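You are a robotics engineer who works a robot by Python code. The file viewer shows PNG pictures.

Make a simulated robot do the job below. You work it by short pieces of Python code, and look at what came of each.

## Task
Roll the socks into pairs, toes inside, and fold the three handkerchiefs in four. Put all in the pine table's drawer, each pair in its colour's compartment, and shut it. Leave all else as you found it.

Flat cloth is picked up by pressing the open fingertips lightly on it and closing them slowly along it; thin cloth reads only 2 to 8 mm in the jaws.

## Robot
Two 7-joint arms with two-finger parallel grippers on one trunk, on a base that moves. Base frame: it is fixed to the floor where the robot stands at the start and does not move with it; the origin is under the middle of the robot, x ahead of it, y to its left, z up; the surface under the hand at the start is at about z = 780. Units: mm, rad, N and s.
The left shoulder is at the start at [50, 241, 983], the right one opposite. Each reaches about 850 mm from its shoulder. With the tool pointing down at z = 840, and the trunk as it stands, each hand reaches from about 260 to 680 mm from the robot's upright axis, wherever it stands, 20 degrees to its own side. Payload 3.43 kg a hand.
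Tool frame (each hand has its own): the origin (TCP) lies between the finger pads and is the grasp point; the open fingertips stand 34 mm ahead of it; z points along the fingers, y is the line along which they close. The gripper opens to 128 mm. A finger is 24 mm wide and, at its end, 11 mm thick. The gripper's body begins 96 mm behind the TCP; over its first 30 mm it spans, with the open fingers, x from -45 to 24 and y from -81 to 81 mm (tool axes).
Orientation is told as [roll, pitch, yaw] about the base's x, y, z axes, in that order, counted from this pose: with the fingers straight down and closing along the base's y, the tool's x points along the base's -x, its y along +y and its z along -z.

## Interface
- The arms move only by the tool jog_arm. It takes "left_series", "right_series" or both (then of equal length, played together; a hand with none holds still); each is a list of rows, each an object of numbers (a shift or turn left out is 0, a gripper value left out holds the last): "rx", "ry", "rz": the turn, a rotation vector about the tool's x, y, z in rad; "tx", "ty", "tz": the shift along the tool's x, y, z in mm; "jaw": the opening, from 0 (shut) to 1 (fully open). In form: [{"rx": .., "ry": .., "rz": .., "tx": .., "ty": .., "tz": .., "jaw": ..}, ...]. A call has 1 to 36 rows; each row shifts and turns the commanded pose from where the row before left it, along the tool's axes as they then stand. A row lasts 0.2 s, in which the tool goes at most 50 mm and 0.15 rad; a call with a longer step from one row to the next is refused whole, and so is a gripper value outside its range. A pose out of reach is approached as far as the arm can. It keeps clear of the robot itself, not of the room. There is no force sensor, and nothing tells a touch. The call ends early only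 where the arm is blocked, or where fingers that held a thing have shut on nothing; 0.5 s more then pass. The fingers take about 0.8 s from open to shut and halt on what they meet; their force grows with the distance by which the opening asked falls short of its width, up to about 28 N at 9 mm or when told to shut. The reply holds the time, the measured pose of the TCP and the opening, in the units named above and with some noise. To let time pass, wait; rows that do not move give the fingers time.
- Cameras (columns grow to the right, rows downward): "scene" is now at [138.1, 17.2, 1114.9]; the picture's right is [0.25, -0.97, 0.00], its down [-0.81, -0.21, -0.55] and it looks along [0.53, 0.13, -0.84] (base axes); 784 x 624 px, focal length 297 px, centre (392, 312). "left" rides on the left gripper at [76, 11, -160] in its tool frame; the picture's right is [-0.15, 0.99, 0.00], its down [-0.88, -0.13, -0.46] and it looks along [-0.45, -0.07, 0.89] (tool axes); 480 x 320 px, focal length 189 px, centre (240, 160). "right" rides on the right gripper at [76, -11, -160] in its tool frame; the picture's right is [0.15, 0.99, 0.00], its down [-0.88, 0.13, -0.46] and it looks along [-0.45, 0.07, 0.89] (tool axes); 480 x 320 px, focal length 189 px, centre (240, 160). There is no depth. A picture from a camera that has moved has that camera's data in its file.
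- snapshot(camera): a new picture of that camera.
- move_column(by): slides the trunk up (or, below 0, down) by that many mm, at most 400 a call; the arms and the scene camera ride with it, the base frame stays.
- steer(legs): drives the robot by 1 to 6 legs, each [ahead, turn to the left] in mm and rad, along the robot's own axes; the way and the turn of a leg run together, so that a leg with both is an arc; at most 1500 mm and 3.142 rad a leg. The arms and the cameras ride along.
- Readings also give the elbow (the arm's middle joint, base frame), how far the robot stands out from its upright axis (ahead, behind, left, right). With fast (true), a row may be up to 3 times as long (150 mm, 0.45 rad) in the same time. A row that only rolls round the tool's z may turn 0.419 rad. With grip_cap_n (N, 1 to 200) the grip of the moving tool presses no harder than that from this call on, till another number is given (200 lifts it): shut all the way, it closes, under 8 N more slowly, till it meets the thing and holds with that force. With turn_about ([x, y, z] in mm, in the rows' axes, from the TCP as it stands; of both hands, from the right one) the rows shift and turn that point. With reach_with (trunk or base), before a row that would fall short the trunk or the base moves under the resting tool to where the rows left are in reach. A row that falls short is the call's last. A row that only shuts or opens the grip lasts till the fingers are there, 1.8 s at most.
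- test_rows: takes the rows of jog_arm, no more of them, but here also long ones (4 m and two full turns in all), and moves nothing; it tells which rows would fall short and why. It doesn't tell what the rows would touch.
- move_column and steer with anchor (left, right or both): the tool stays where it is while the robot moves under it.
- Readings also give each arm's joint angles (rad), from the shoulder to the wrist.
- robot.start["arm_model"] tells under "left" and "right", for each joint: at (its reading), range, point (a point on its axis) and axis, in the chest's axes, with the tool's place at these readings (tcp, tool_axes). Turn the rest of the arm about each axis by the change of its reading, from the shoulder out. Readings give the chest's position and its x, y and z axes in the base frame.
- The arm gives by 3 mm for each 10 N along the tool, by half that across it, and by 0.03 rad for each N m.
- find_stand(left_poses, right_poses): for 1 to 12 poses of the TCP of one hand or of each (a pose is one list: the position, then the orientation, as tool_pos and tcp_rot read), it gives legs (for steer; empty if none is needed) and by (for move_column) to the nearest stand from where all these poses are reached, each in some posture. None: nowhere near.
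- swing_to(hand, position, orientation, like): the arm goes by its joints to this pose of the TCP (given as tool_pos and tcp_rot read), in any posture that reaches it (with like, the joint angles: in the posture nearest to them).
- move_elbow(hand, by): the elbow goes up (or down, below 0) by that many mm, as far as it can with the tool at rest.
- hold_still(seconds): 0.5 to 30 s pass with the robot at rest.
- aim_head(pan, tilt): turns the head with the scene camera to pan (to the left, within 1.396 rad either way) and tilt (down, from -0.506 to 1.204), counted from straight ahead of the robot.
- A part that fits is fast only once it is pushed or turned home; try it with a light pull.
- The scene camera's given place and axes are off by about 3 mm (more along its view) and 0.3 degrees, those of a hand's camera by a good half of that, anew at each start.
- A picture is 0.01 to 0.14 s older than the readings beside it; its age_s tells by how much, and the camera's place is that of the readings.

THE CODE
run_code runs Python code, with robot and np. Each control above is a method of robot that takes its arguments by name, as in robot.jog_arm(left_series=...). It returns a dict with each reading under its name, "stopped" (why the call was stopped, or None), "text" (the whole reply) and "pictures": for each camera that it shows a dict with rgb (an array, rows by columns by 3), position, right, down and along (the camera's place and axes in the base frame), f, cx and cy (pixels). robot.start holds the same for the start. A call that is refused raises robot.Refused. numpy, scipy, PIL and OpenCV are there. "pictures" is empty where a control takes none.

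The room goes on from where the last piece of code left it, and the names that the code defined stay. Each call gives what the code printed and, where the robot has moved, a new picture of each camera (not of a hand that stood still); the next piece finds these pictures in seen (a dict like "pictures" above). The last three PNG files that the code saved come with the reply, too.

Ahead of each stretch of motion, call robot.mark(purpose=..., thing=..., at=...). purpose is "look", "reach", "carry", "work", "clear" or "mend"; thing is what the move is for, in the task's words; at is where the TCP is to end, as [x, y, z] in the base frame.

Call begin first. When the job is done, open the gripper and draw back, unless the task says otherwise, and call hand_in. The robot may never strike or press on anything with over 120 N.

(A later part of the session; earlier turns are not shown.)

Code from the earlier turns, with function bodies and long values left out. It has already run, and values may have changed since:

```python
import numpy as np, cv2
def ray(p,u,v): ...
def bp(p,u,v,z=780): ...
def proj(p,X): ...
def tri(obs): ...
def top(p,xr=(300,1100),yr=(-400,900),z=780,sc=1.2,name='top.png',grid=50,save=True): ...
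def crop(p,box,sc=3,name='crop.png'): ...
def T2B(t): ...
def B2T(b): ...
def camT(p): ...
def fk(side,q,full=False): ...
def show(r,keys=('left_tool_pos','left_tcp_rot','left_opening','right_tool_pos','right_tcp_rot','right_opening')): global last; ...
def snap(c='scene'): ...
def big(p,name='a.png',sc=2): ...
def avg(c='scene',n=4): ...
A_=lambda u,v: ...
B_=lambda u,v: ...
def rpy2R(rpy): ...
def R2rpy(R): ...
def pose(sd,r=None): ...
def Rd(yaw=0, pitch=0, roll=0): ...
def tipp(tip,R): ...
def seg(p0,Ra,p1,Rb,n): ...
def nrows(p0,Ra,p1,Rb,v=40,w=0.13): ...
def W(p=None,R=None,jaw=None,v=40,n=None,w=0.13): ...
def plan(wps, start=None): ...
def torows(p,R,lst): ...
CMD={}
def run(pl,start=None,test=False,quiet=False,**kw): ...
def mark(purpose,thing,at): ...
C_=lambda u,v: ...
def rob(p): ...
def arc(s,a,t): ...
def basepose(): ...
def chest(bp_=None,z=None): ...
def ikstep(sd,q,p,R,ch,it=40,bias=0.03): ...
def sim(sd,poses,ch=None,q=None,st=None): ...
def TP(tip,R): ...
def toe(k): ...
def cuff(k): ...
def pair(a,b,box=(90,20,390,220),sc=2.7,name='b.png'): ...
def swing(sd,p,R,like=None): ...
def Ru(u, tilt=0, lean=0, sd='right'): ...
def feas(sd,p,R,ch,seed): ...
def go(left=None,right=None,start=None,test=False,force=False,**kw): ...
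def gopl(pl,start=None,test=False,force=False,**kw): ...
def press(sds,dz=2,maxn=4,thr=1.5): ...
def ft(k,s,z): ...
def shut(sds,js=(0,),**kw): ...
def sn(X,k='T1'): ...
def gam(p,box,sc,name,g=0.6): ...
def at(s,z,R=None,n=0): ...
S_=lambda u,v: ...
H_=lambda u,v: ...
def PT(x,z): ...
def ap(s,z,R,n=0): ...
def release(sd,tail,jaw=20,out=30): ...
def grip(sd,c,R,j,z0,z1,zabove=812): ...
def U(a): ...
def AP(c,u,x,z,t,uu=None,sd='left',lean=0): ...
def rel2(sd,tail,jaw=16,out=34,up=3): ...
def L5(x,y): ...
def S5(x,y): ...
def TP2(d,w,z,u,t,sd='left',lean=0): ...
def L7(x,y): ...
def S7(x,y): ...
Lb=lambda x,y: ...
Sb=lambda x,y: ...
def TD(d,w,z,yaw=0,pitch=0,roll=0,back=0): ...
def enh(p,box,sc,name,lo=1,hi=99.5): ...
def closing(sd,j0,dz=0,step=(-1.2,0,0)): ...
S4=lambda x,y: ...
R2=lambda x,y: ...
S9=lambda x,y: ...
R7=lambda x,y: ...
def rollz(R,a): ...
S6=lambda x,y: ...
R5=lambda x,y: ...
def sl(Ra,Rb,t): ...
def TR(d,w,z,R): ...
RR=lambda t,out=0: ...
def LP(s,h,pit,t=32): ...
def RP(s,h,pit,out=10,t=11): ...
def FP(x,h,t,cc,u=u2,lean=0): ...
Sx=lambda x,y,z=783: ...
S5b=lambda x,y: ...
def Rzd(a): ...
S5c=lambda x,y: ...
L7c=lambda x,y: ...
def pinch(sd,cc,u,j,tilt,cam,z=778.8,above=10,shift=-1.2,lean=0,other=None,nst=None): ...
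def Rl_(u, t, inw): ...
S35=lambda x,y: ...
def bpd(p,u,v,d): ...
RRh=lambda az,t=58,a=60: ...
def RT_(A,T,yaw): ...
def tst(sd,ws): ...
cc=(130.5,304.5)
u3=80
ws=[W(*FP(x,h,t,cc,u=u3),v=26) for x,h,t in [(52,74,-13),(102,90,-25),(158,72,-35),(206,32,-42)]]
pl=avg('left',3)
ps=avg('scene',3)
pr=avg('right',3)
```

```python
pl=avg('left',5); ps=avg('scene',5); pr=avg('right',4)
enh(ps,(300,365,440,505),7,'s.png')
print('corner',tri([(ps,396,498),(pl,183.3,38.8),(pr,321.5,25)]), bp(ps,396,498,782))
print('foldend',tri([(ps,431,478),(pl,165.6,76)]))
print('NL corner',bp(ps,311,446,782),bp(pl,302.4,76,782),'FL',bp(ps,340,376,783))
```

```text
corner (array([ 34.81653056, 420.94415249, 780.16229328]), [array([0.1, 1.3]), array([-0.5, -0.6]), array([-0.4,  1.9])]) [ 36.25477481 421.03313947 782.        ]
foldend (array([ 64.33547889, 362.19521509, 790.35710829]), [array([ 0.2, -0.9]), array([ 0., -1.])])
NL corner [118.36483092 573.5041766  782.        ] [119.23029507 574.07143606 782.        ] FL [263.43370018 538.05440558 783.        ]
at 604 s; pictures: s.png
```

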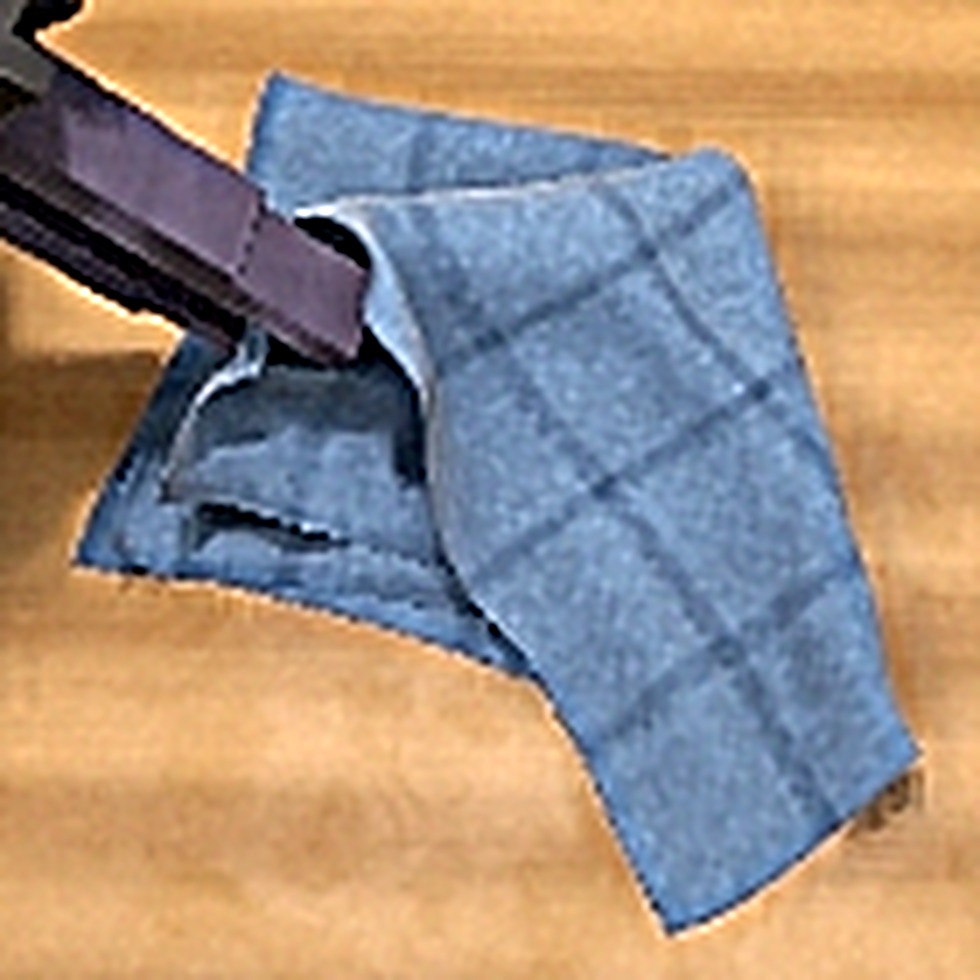

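```python
Rr=Ru(-16,2,0,'left')
wr=[W(*TR(90,330,860,RT_(80,18,35)),jaw=34,v=40),W(*TR(53.5,416,812,Rr),v=30)]
wl=[W(*TR(166,512,802,Ru(80,-42,0,'right'))),W(*TR(166,516,795,Ru(80,-42,0,'right')))]
mark('mend','blue handkerchief',(53,416,846))
r=go(left=wl,right=wr,start=dict(CMD))
pr=avg('right',4); big(pr,'r.png',2)
```

```text
13 rows: every row is in reach
left err [-0.2  0.2  1.9] 0.005
right err [ 0.6  1.1 -0.5] 0.003
t 606.7 stopped: None
  left T [169.8 538.6 822.2] rot [-0.735, 0.0, -0.435] open 10.4 q [ 0.74  0.85 -1.07  1.74  1.7  -1.12  0.41] elb [ -27.  891. 1032.]
  right T [ 53.  417.5 845.5] rot [-0.033, 0.0, 1.037] open 33.8 q [ 1.7   0.13 -2.05  2.08  1.43 -1.12  0.66] elb [ 124.  164. 1219.]
  base T [-237.3  428.6] hd -0.002 chest [-233.   428.5 1186.5]
at 607 s; pictures: scene, right, left, r.png
```

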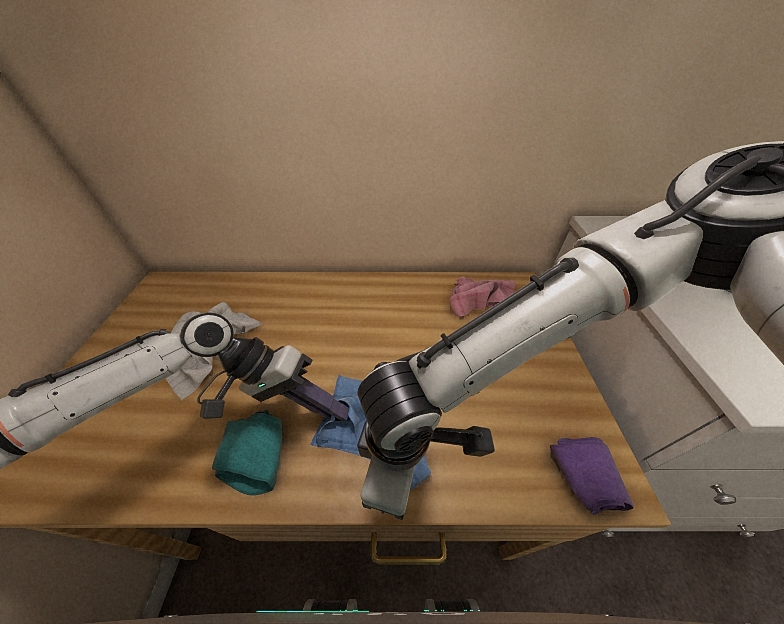

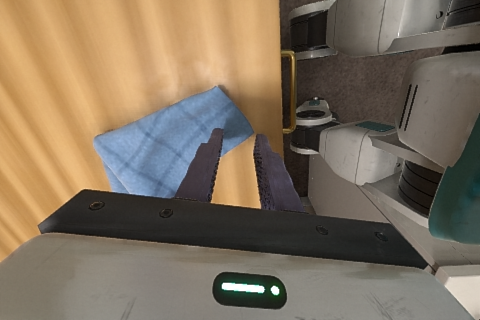

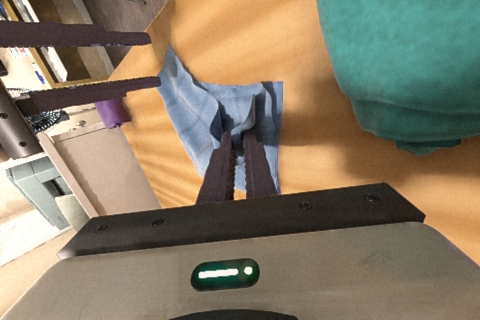

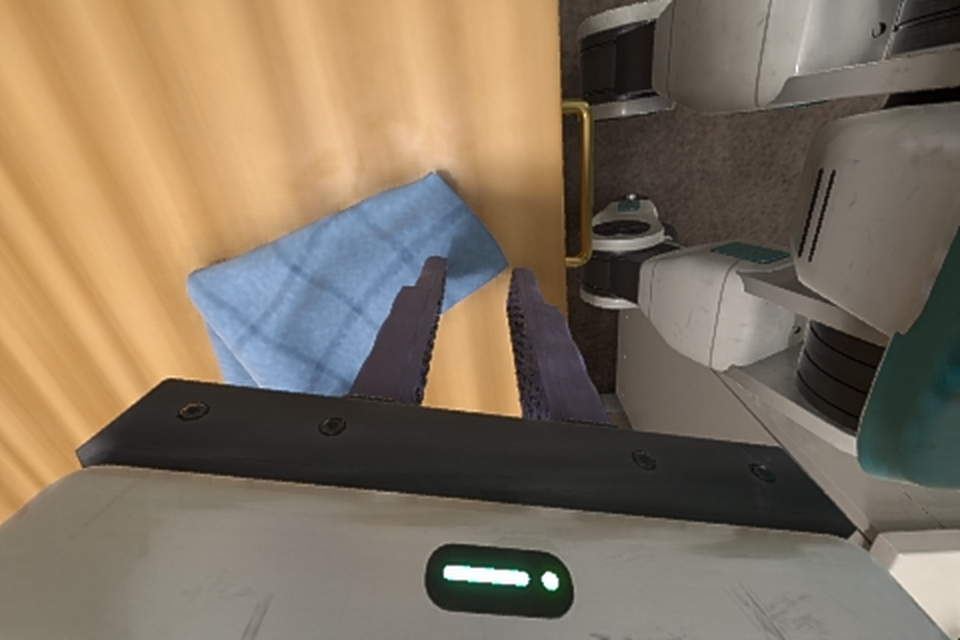

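```python
c=bp(pr,255,133.3,782); print(c)
cc=c[:2]+U(-16)*(17-3)-np.array([0.6,1.1])
r=pinch('right',cc,-16,34,2,'left',z=779.0,shift=1.2)
pr=avg('right',3); pl=avg('left',3); gam(pr,(160,60,320,220),6,'r.png'); gam(pl,(140,30,340,230),5,'l.png')
```

```text
[ 35.99328068 419.7879861  782.        ]
11 rows: every row is in reach
right err [-1.1  2.   2.8] 0.006
t 608.9 stopped: None
  left T [169.4 538.6 822.4] rot [-0.735, -0.002, -0.435] open 10.4 q [ 0.74  0.85 -1.07  1.74  1.7  -1.12  0.41] elb [ -27.  891. 1032.]
  right T [ 55.8 414.5 815.6] rot [-0.035, -0.005, 1.039] open 1.9 q [ 1.64  0.12 -2.11  2.04  1.35 -1.09  0.67] elb [ 126.  165. 1198.]
  base T [-237.3  428.6] hd -0.002 chest [-233.5  428.7 1186.5]
at 609 s; pictures: scene, right, r.png, l.png
```

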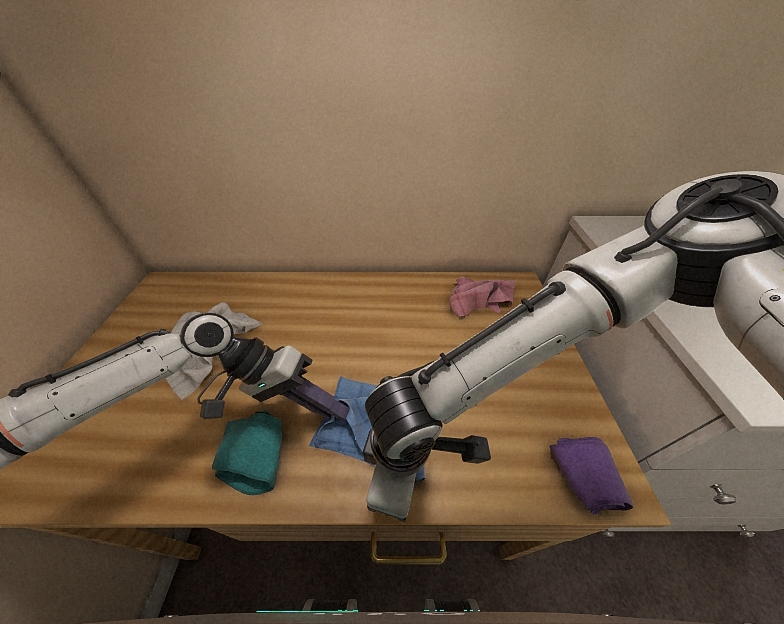

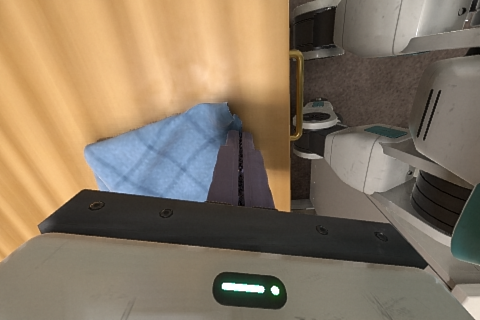

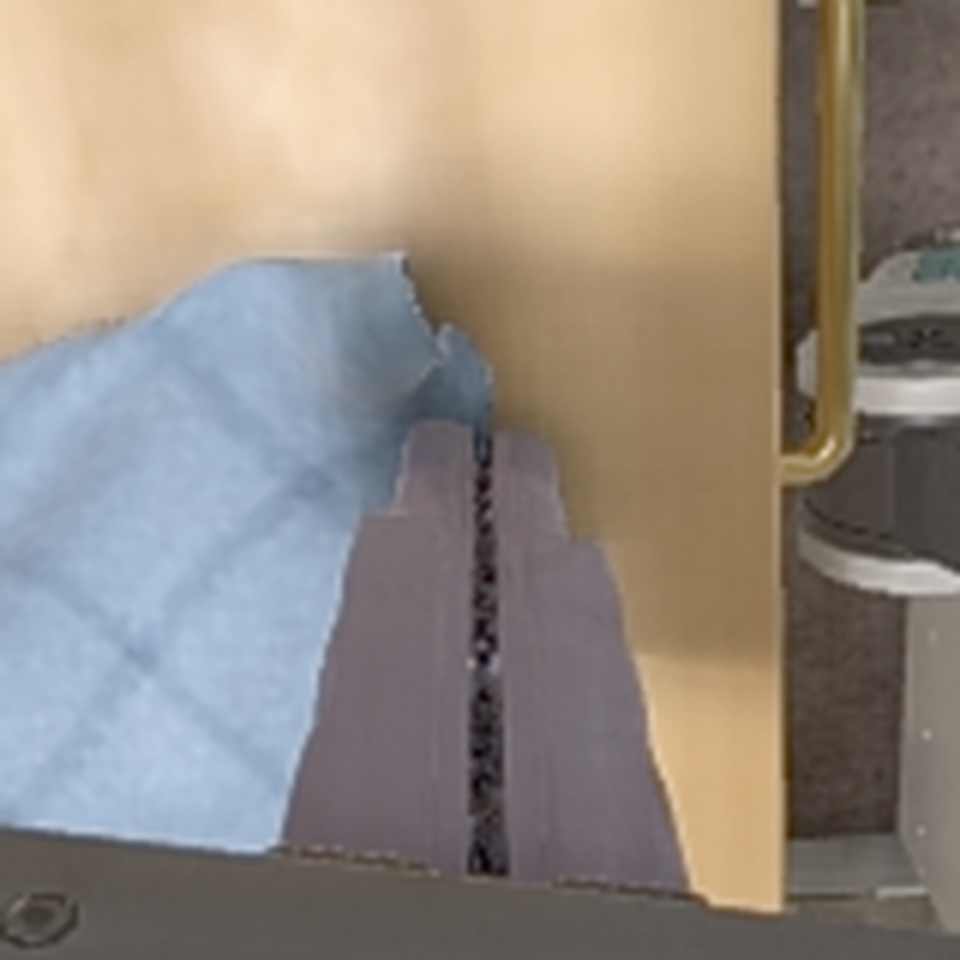

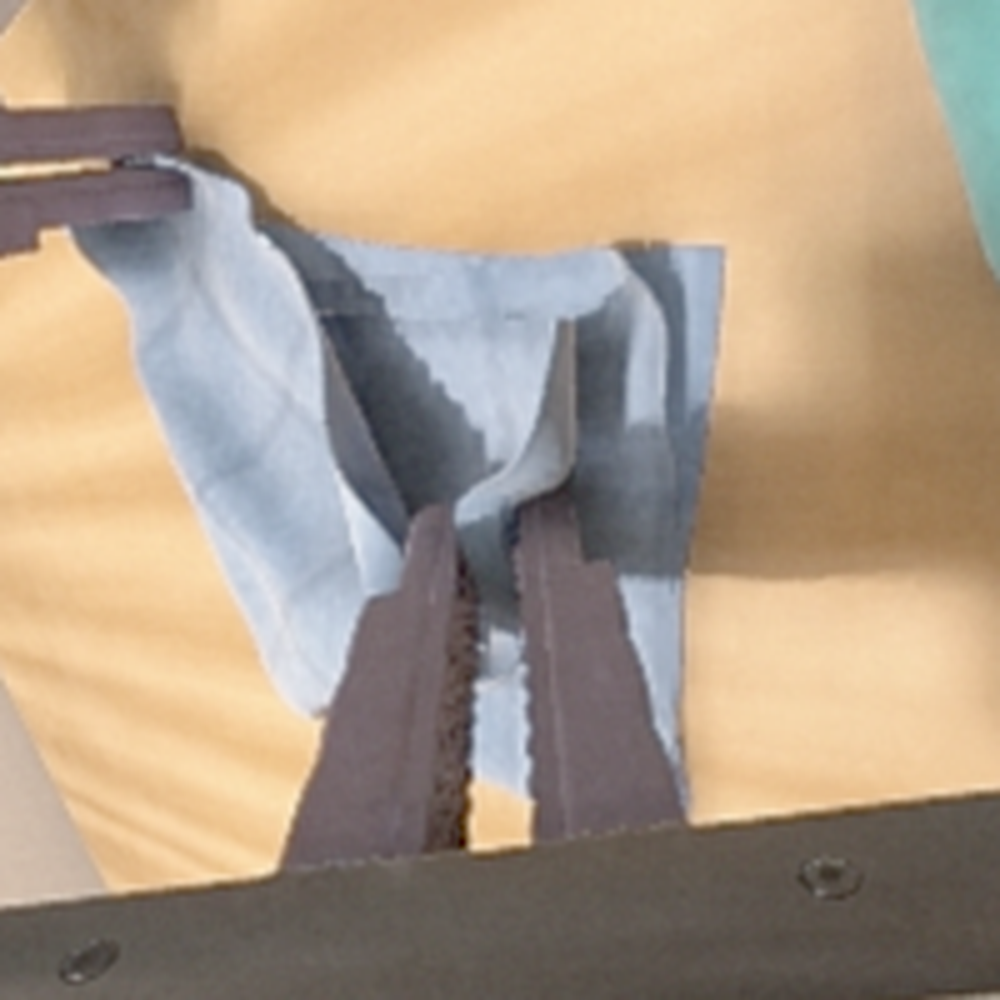

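```python
Rl=Ru(80,-42,0,'right'); p0=np.array([166,516,795.]); ax=Rl[:,2]; e=np.r_[U(80),0]
def Lw(dp,jaw=None,**k): return W(tipp(p0+np.array(dp),Rl),Rl,jaw=jaw,**k)
ws=[Lw([0,0,2],jaw=20,n=1),Lw([0,-1,5],jaw=28,n=1),Lw(e*1+[0,0,6],n=1),Lw(e*4+[0,0,7],n=1),Lw(e*20+[0,0,10],n=2),Lw(e*44+[0,0,20],n=2),W(*TR(262,600,850,Ru(80,-45,0,'right')),jaw=20,v=35)]
mark('clear','blue handkerchief',(266,622,875))
r=go(left=ws,start=dict(CMD))
pl=avg('left',4); ps=avg('scene',3); gam(pl,(140,10,340,210),5,'l.png'); top(ps,(20,320),(330,730),781,2.6,'s.png')
```

```text
11 rows: every row is in reach
left err [-0.5  0.7  1.1] 0.003
t 612.2 stopped: None
  left T [265.7 624.4 875.1] rot [-0.785, 0.0, -0.428] open 20.2 q [ 0.92  0.79 -0.97  1.28  1.9  -1.42  0.12] elb [   8.  878. 1059.]
  right T [ 56.4 414.4 815.6] rot [-0.035, -0.003, 1.037] open 1.9 q [ 1.64  0.12 -2.11  2.04  1.34 -1.09  0.67] elb [ 126.  166. 1199.]
  base T [-237.3  428.6] hd -0.002 chest [-233.4  428.7 1188.4]
at 612 s; pictures: scene, left, l.png, s.png
```

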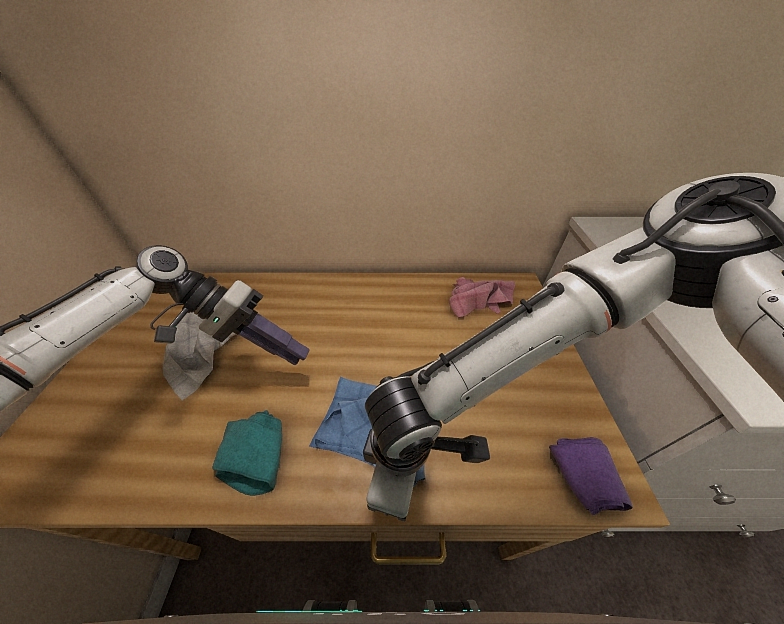

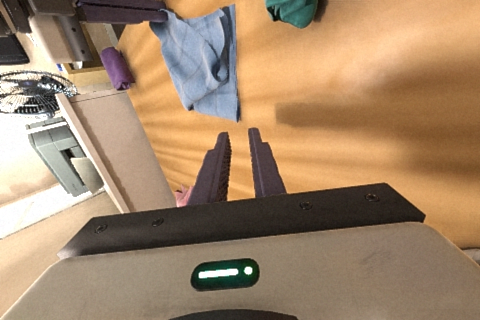

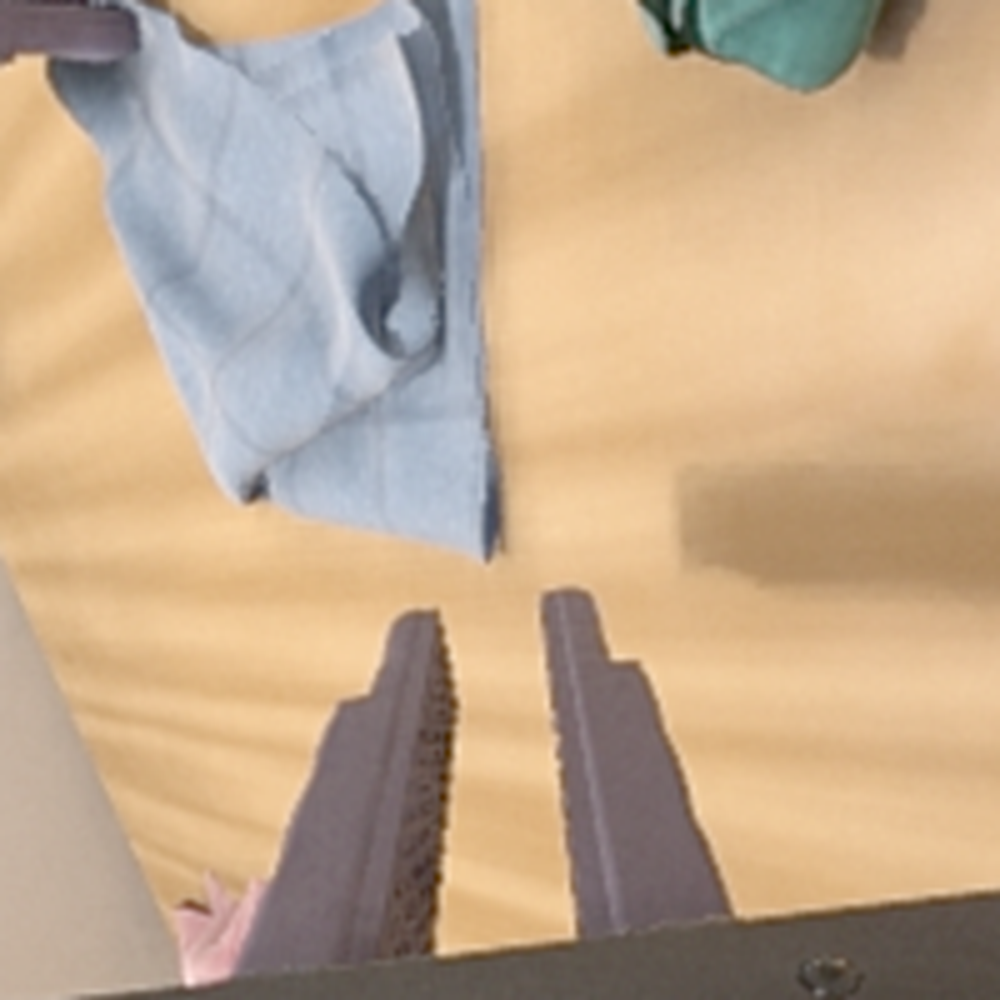

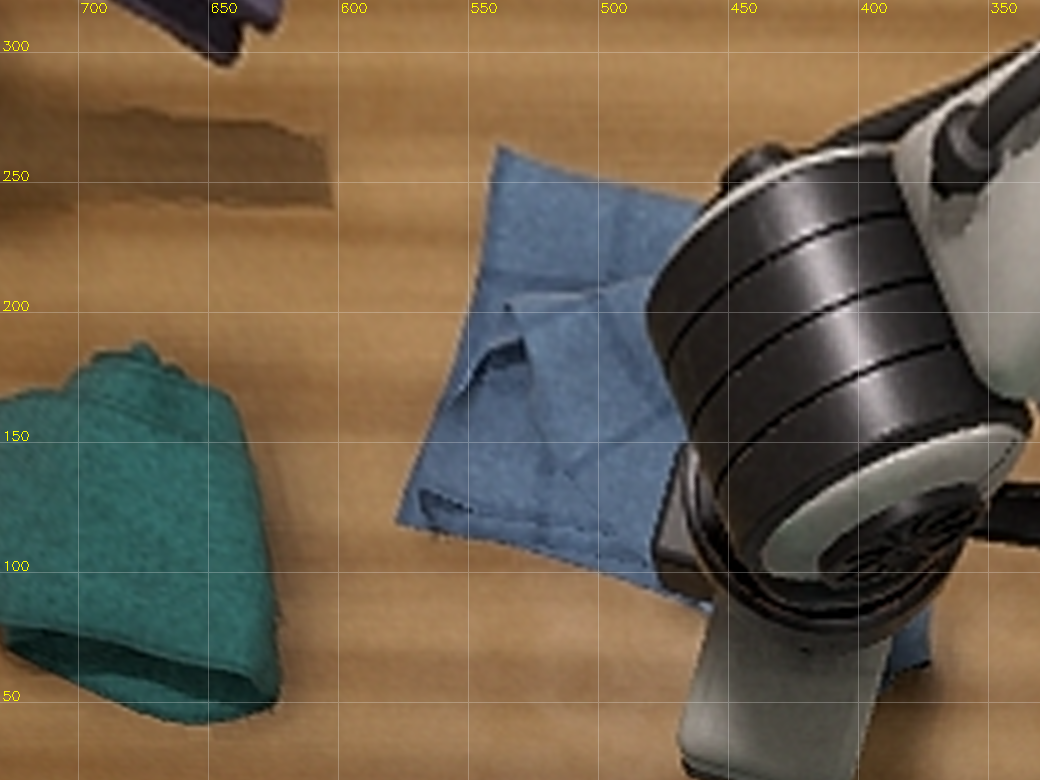

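```python
Cc=np.array([232,405.])
def RA(a,h,rad=177,t=2): q=Cc+U(a)*rad; return TR(q[0],q[1],781+h,Ru(a-180-10*(a-124)/53,t,0,'left'))
mark('work','blue handkerchief',(135,551,830))
r=go(right=[W(*RA(174,14),v=10),W(*RA(162,20),v=16),W(*RA(148,20),v=16)],start=dict(CMD))
pl=avg('left',4); pr=avg('right',3); gam(pl,(140,0,300,140),6,'l.png'); big(pr,'r.png',2)
```

```text
8 rows: every row is in reach
right err [-0.2  0.5  0.2] 0.008
t 614.3 stopped: None
  left T [266.2 624.3 875.3] rot [-0.785, 0.0, -0.428] open 20.2 q [ 0.92  0.79 -0.97  1.28  1.9  -1.42  0.12] elb [   8.  878. 1059.]
  right T [ 80.7 500.  835.2] rot [-0.04, -0.004, 0.681] open 1.9 q [ 1.61 -0.1  -1.98  1.74  1.51 -1.19  0.9 ] elb [ 123.  234. 1191.]
  base T [-237.3  428.6] hd -0.002 chest [-233.   428.6 1188.2]
at 614 s; pictures: scene, right, l.png, r.png
```

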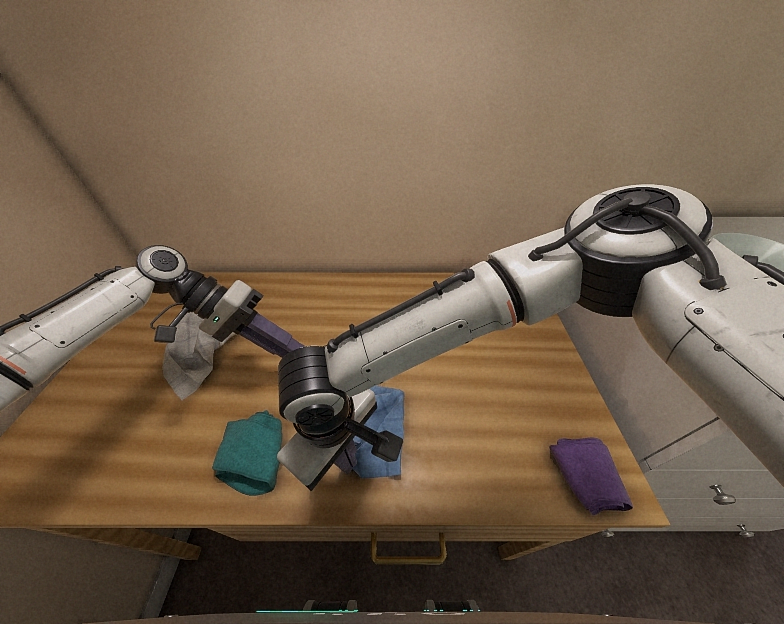

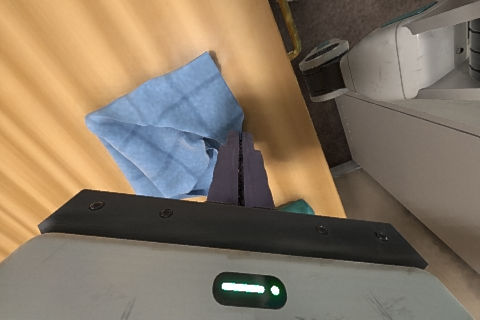

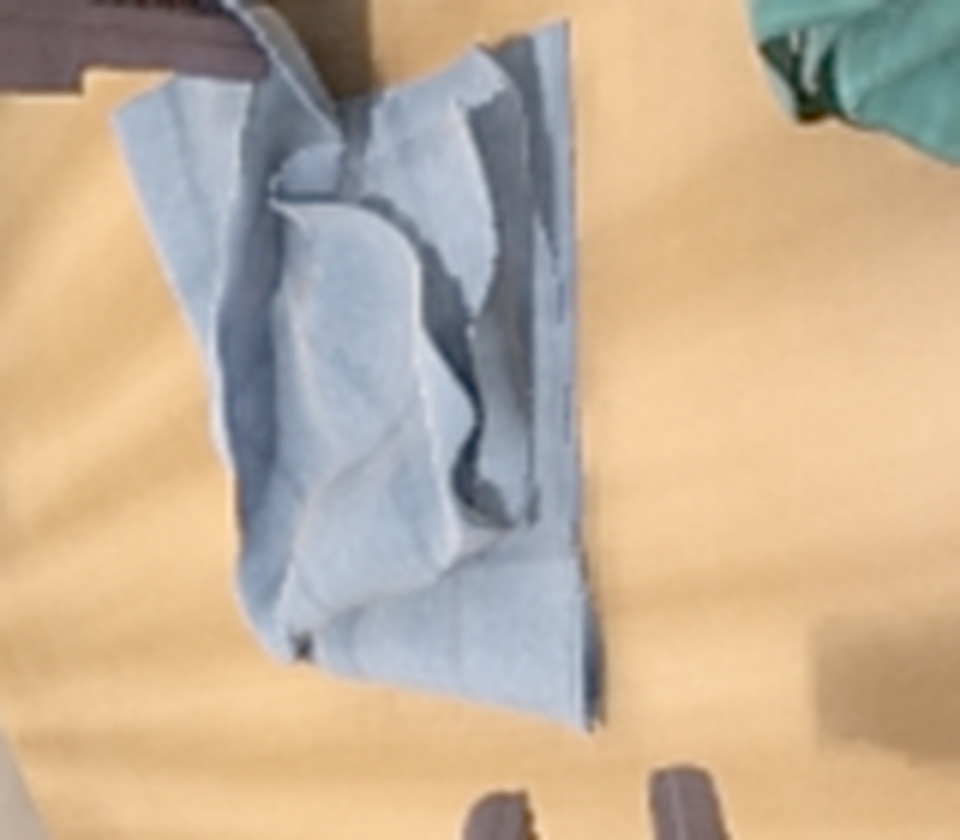

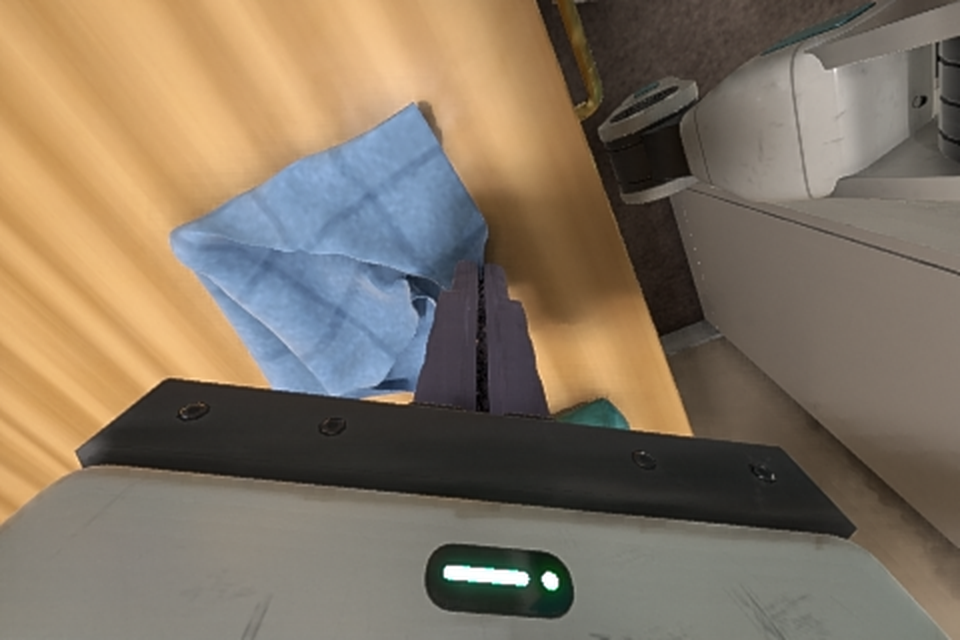

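```python
def Rzy(z,y):
    z=np.array(z,float); z/=np.linalg.norm(z); y=np.array(y,float); y-=z*(y@z); y/=np.linalg.norm(y); return np.column_stack([np.cross(y,z),y,z])
print(CMD['left'][1].round(2))
Rg=Rzy((0.45,-0.68,-0.58),(-0.79,0,-0.61)); print(Rg.round(2))
pg=np.array([160,495,831.])
wl=[W(*TR(200,590,872,sl(CMD['left'][1],Rg,0.6)),jaw=32,v=30),W(*TR(*(pg-Rg[:,2]*62),Rg),v=30)]
Rr2=RT_(20,10,60)
wr=[W(*TR(92,470,850,RT_(10,6,58)),v=25),W(*TR(110,445,893,Rr2),v=20)]
r=go(left=wl,right=wr,start=dict(CMD),test=True)
```

```text
[[-0.98  0.12 -0.12]
 [ 0.17  0.7  -0.7 ]
 [ 0.   -0.71 -0.71]]
[[-0.42 -0.79  0.45]
 [-0.73 -0.   -0.68]
 [ 0.54 -0.61 -0.58]]
12 rows: every row is in reach
at 614 s; pictures: scene
```

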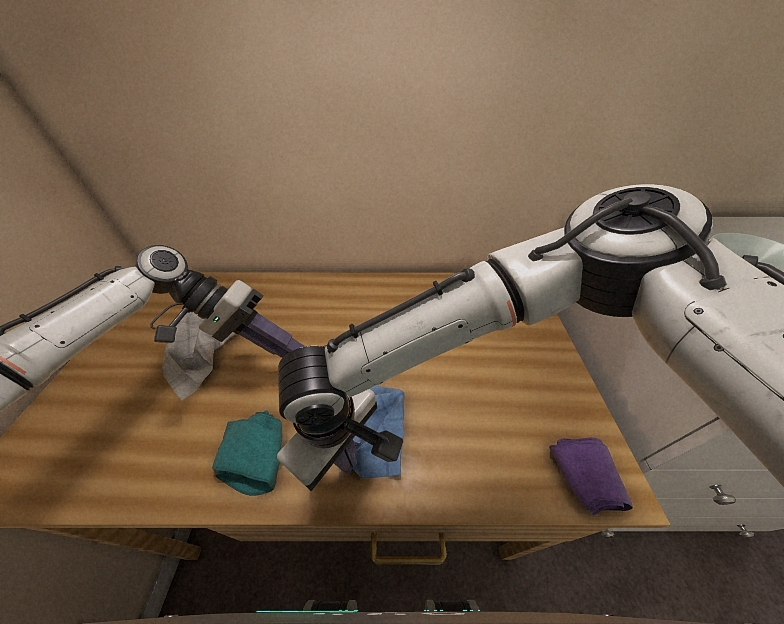

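```python
mark('mend','blue handkerchief',(110,445,926))
r=go(left=wl,right=wr,start=dict(CMD))
pl=avg('left',4); pr=avg('right',3); ps=avg('scene',3); big(pl,'l.png',2.2); big(pr,'r.png',2); enh(ps,(280,360,440,500),6,'s.png')
```

```text
12 rows: every row is in reach
left err [-0.4  0.5  1.2] 0.003
right err [-0.5  0.9  0.2] 0.007
t 617.1 stopped: None
  left T [116.4 560.7 887.8] rot [-0.813, 0.571, 0.798] open 32.3 q [ 0.31  1.33 -0.97  2.4   0.75 -0.39  2.5 ] elb [-143.  967. 1106.]
  right T [103.9 443.9 926.7] rot [-0.113, -0.136, 0.805] open 1.9 q [ 1.83  0.18 -1.88  2.06  1.49 -1.21  0.83] elb [ 116.  151. 1260.]
  base T [-237.3  428.6] hd -0.002 chest [-232.9  428.7 1188.3]
at 617 s; pictures: scene, right, left, l.png, r.png, s.png
```

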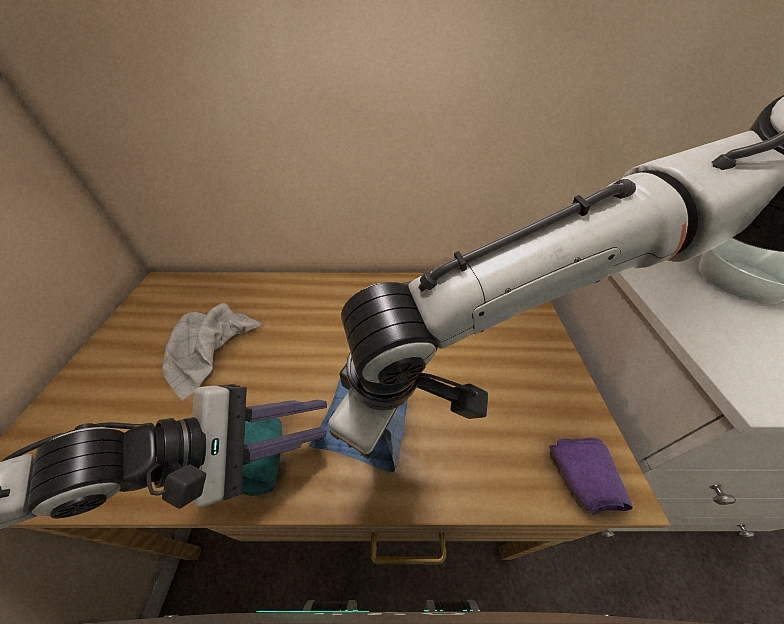

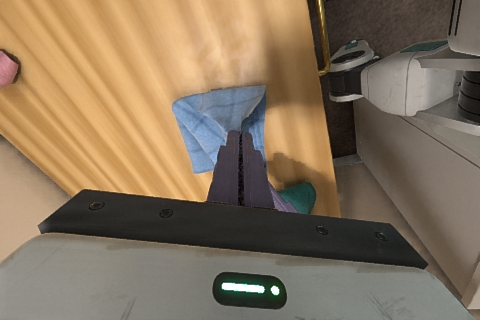

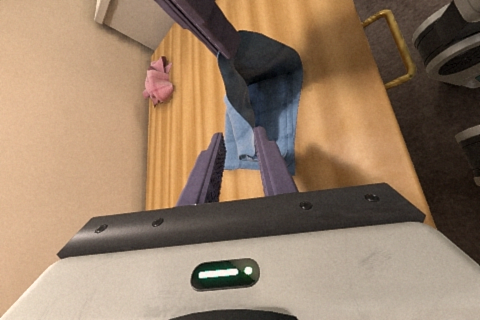

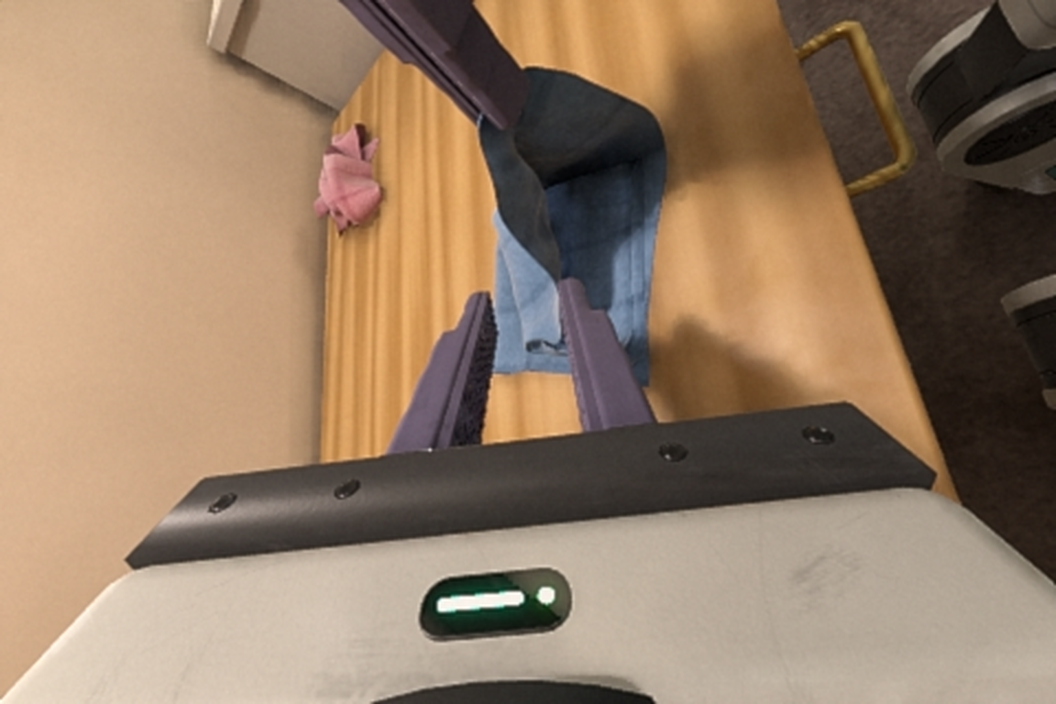

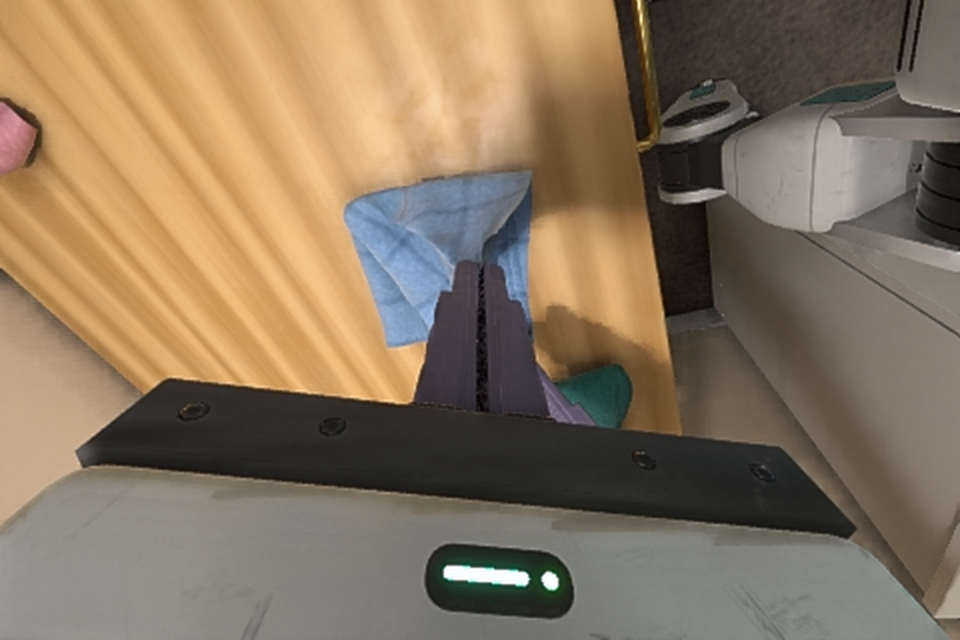

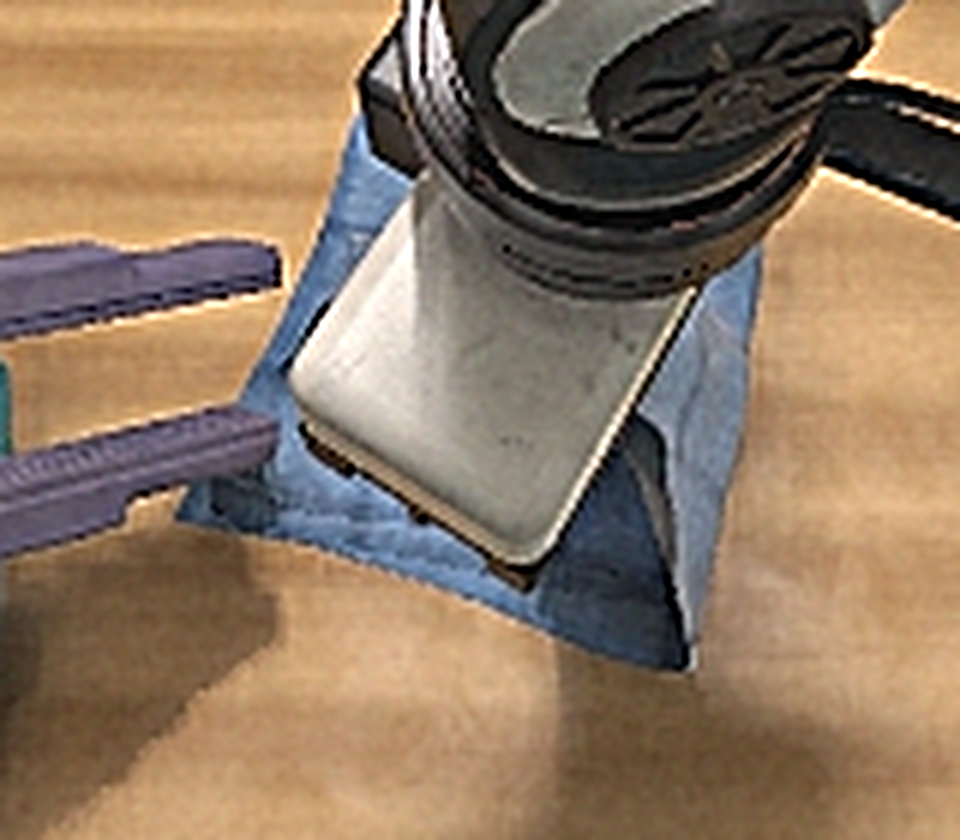

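```python
r=go(right=[W(*TR(104,412,897,RT_(50,14,62)),v=15)],start=dict(CMD))
pl=avg('left',5); pr=avg('right',4); ps=avg('scene',4); gam(pl,(190,15,330,185),6,'l.png'); gam(pr,(160,70,300,200),6,'r.png'); enh(ps,(280,360,440,500),6,'s.png')
```

```text
3 rows: every row is in reach
right err [ 0.1  1.  -0.6] 0.003
t 618.2 stopped: None
  left T [116.8 561.3 887.5] rot [-0.813, 0.571, 0.798] open 32.3 q [ 0.31  1.33 -0.98  2.4   0.75 -0.38  2.49] elb [-142.  967. 1107.]
  right T [ 98.8 406.7 929.4] rot [-0.054, -0.241, 0.834] open 1.9 q [ 1.82  0.41 -1.91  2.23  1.39 -1.1   0.78] elb [ 100.   80. 1253.]
  base T [-237.3  428.6] hd -0.002 chest [-233.   428.7 1188.3]
at 619 s; pictures: scene, right, l.png, r.png, s.png
```

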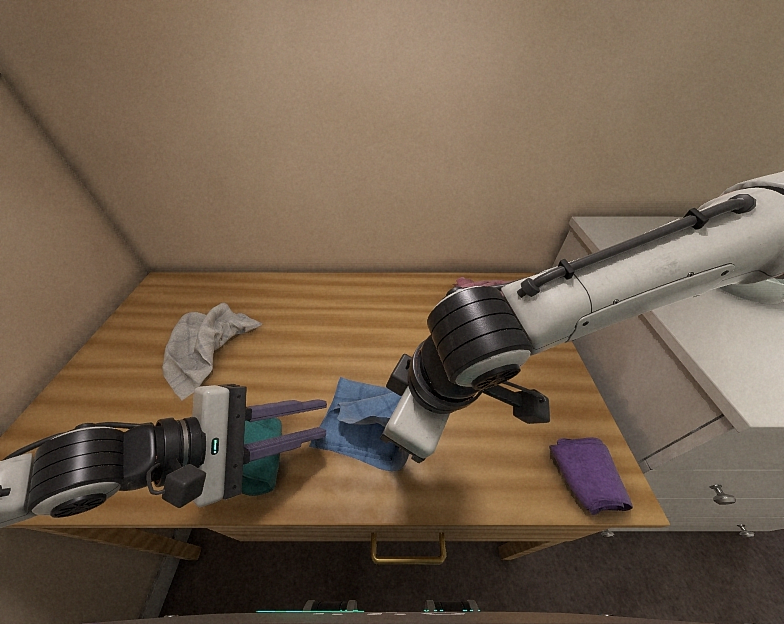

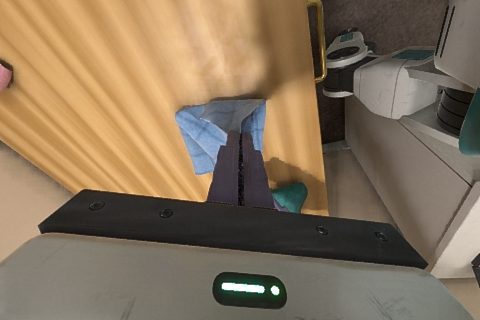

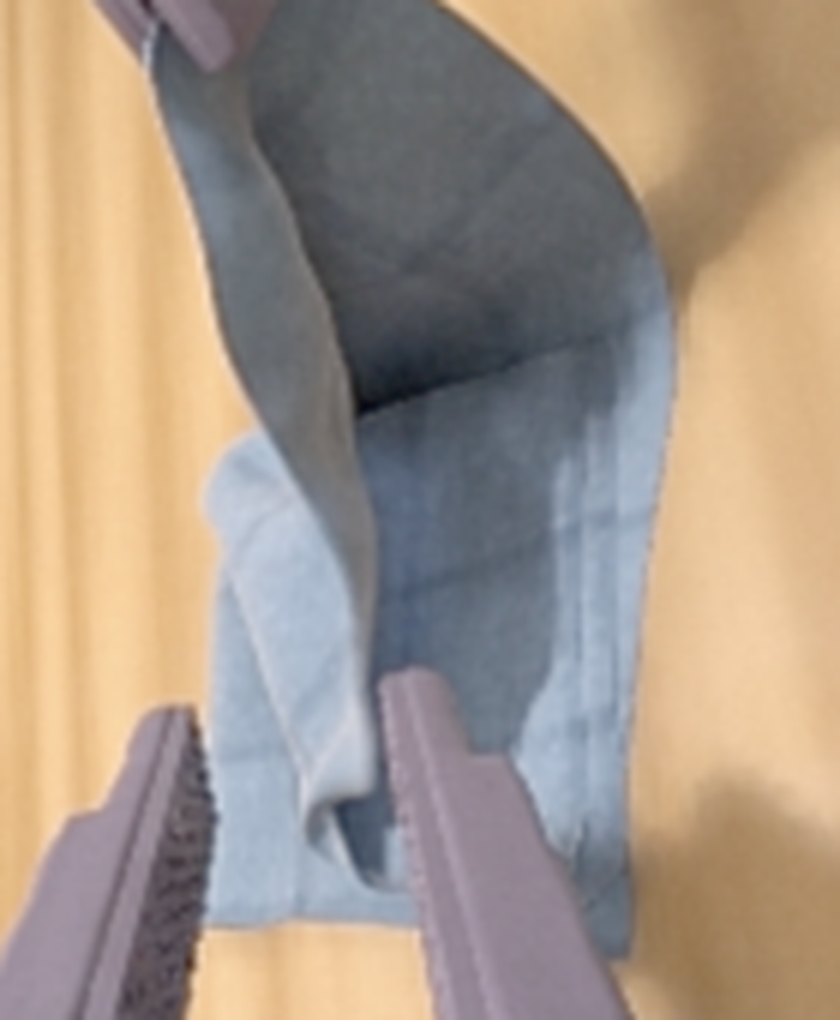

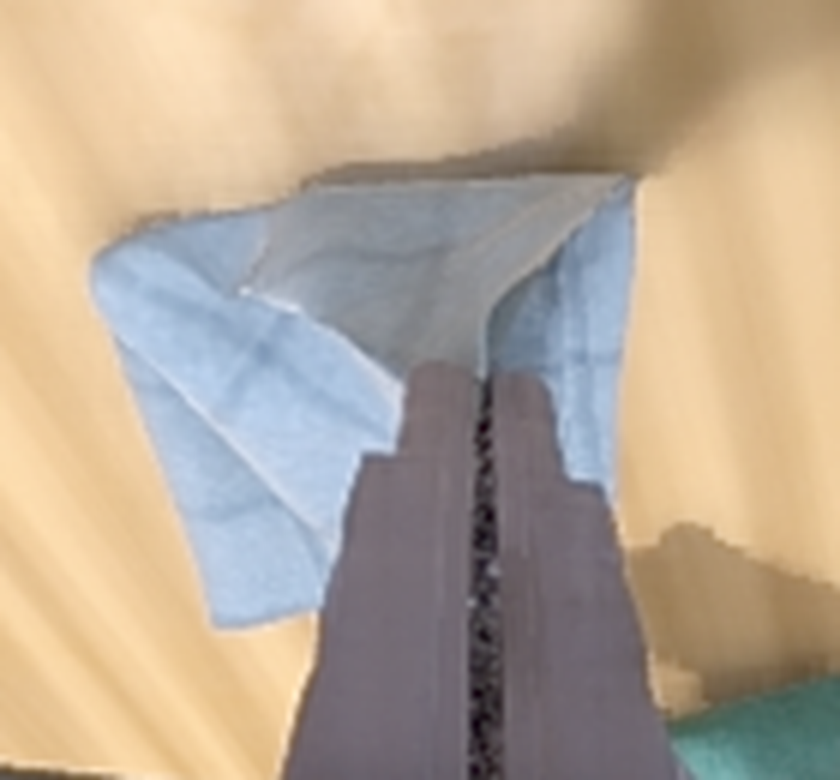

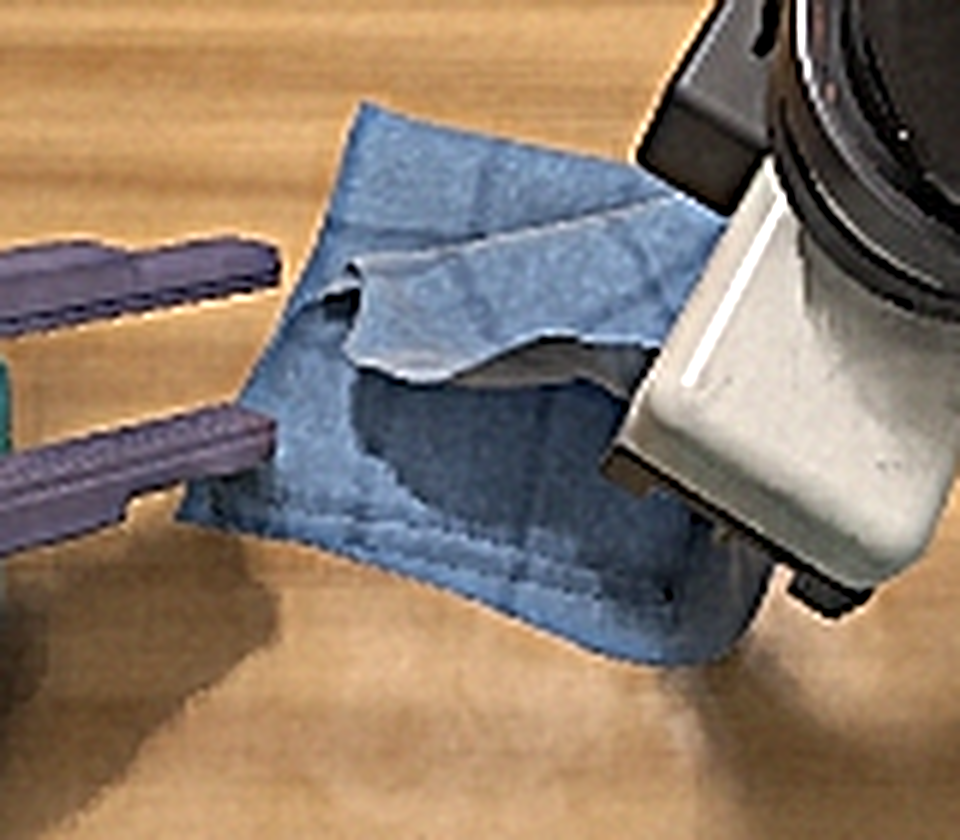

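```python
def curve3(p1,c1,p2,c2,n=200):
    c2=np.array(c2,float); s=np.r_[0,np.cumsum(np.linalg.norm(np.diff(c2,axis=0),axis=1))]; ss=np.linspace(0,s[-1],n); C2=np.c_[np.interp(ss,s,c2[:,0]),np.interp(ss,s,c2[:,1])]
    out=[]
    for u,v in c1:
        best=None
        for a,b in C2:
            X,e=tri([(p1,u,v),(p2,a,b)]); er=np.linalg.norm(proj(p1,X)-[u,v])+np.linalg.norm(proj(p2,X)-[a,b])
            if best is None or er<best[0]: best=(er,X)
        out.append(best[1]); print((round(u,1),round(v,1)),best[1].round(1),round(best[0],2))
    return np.array(out)
cs=[(280+x/6-.5,360+y/6-.5) for x,y in [(350,270),(358,320),(347,352),(380,375),(430,382),(470,372),(510,348),(560,336),(620,343),(655,348)]]
cl=[(190+x/6-.5,15+y/6-.5) for x,y in [(305,830),(320,800),(372,795),(365,740),(362,680),(355,610),(330,550),(290,480),(250,410),(220,330),(200,240),(165,130),(148,60)]]
H=curve3(ps,cs,pl,cl)
print(np.r_[0,np.cumsum(np.linalg.norm(np.diff(H,axis=0),axis=1))].round())
```

```text
(337.8, 404.5) [181.9 528.5 814.6] 0.05
(339.2, 412.8) [166.4 524.4 812.5] 0.01
(337.3, 418.2) [148.9 523.5 828.7] 0.08
(342.8, 422.0) [134.  510.  846.4] 0.1
(351.2, 423.2) [104.5 487.1 909. ] 0.05
(357.8, 421.5) [108.7 478.  905.2] 0.06
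(364.5, 417.5) [124.7 470.4 883.6] 0.03
(372.8, 415.5) [127.9 457.4 883.8] 0.04
(382.8, 416.7) [118.2 441.1 900.4] 0.02
(388.7, 417.5) [111.7 432.1 911.6] 0.05
[  0.  16.  40.  67. 140. 150. 178. 192. 217. 233.]
at 619 s; pictures: none, as the robot has not moved
```

```python
Cp=tri([(pr,160+92/6-.5,70+262/6-.5),(pl,190+208/6-.5,15+490/6-.5)]); print('C',Cp)
G=np.array([104,413,897.])
for (x,y) in [(380,375),(420,381),(470,372)]:
  u,v=280+x/6-.5,360+y/6-.5
  for z in (810,820,830,840,850,860,870):
    X=bp(ps,u,v,z); q=(proj(pl,X)-[190,15]+.5)*6
    print((x,y),X.round(),'toC',round(np.linalg.norm(X-Cp[0])),'toG',round(np.linalg.norm(X-G)),q.round())
```

```text
C (array([224.70605091, 395.94734656, 790.60776499]), [array([-1.1,  1. ]), array([ 1.2, -0.5])])
(380, 375) [150. 516. 810.] toC 143 toG 143 [411. 744.]
(380, 375) [146. 514. 820.] toC 145 toG 134 [398. 721.]
(380, 375) [141. 513. 830.] toC 149 toG 126 [384. 697.]
(380, 375) [137. 511. 840.] toC 153 toG 118 [369. 670.]
(380, 375) [132. 509. 850.] toC 158 toG 111 [353. 641.]
(380, 375) [128. 508. 860.] toC 163 toG 105 [335. 610.]
(380, 375) [124. 506. 870.] toC 169 toG 99 [316. 576.]
(420, 381) [148. 504. 810.] toC 134 toG 133 [410. 693.]
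(420, 381) [144. 502. 820.] toC 137 toG 125 [397. 670.]
(420, 381) [139. 501. 830.] toC 141 toG 116 [384. 645.]
(420, 381) [135. 500. 840.] toC 146 toG 108 [369. 617.]
(420, 381) [131. 498. 850.] toC 151 toG 101 [353. 588.]
(420, 381) [126. 497. 860.] toC 157 toG 94 [335. 555.]
(420, 381) [122. 495. 870.] toC 163 toG 88 [316. 520.]
(470, 372) [151. 489. 810.] toC 120 toG 125 [393. 642.]
(470, 372) [147. 488. 820.] toC 124 toG 115 [380. 618.]
(470, 372) [142. 487. 830.] toC 129 toG 107 [367. 592.]
(470, 372) [138. 486. 840.] toC 134 toG 98 [352. 564.]
(470, 372) [133. 484. 850.] toC 140 toG 90 [336. 534.]
(470, 372) [129. 483. 860.] toC 147 toG 83 [318. 502.]
(470, 372) [124. 482. 870.] toC 154 toG 77 [299. 466.]
at 619 s; pictures: none, as the robot has not moved
```

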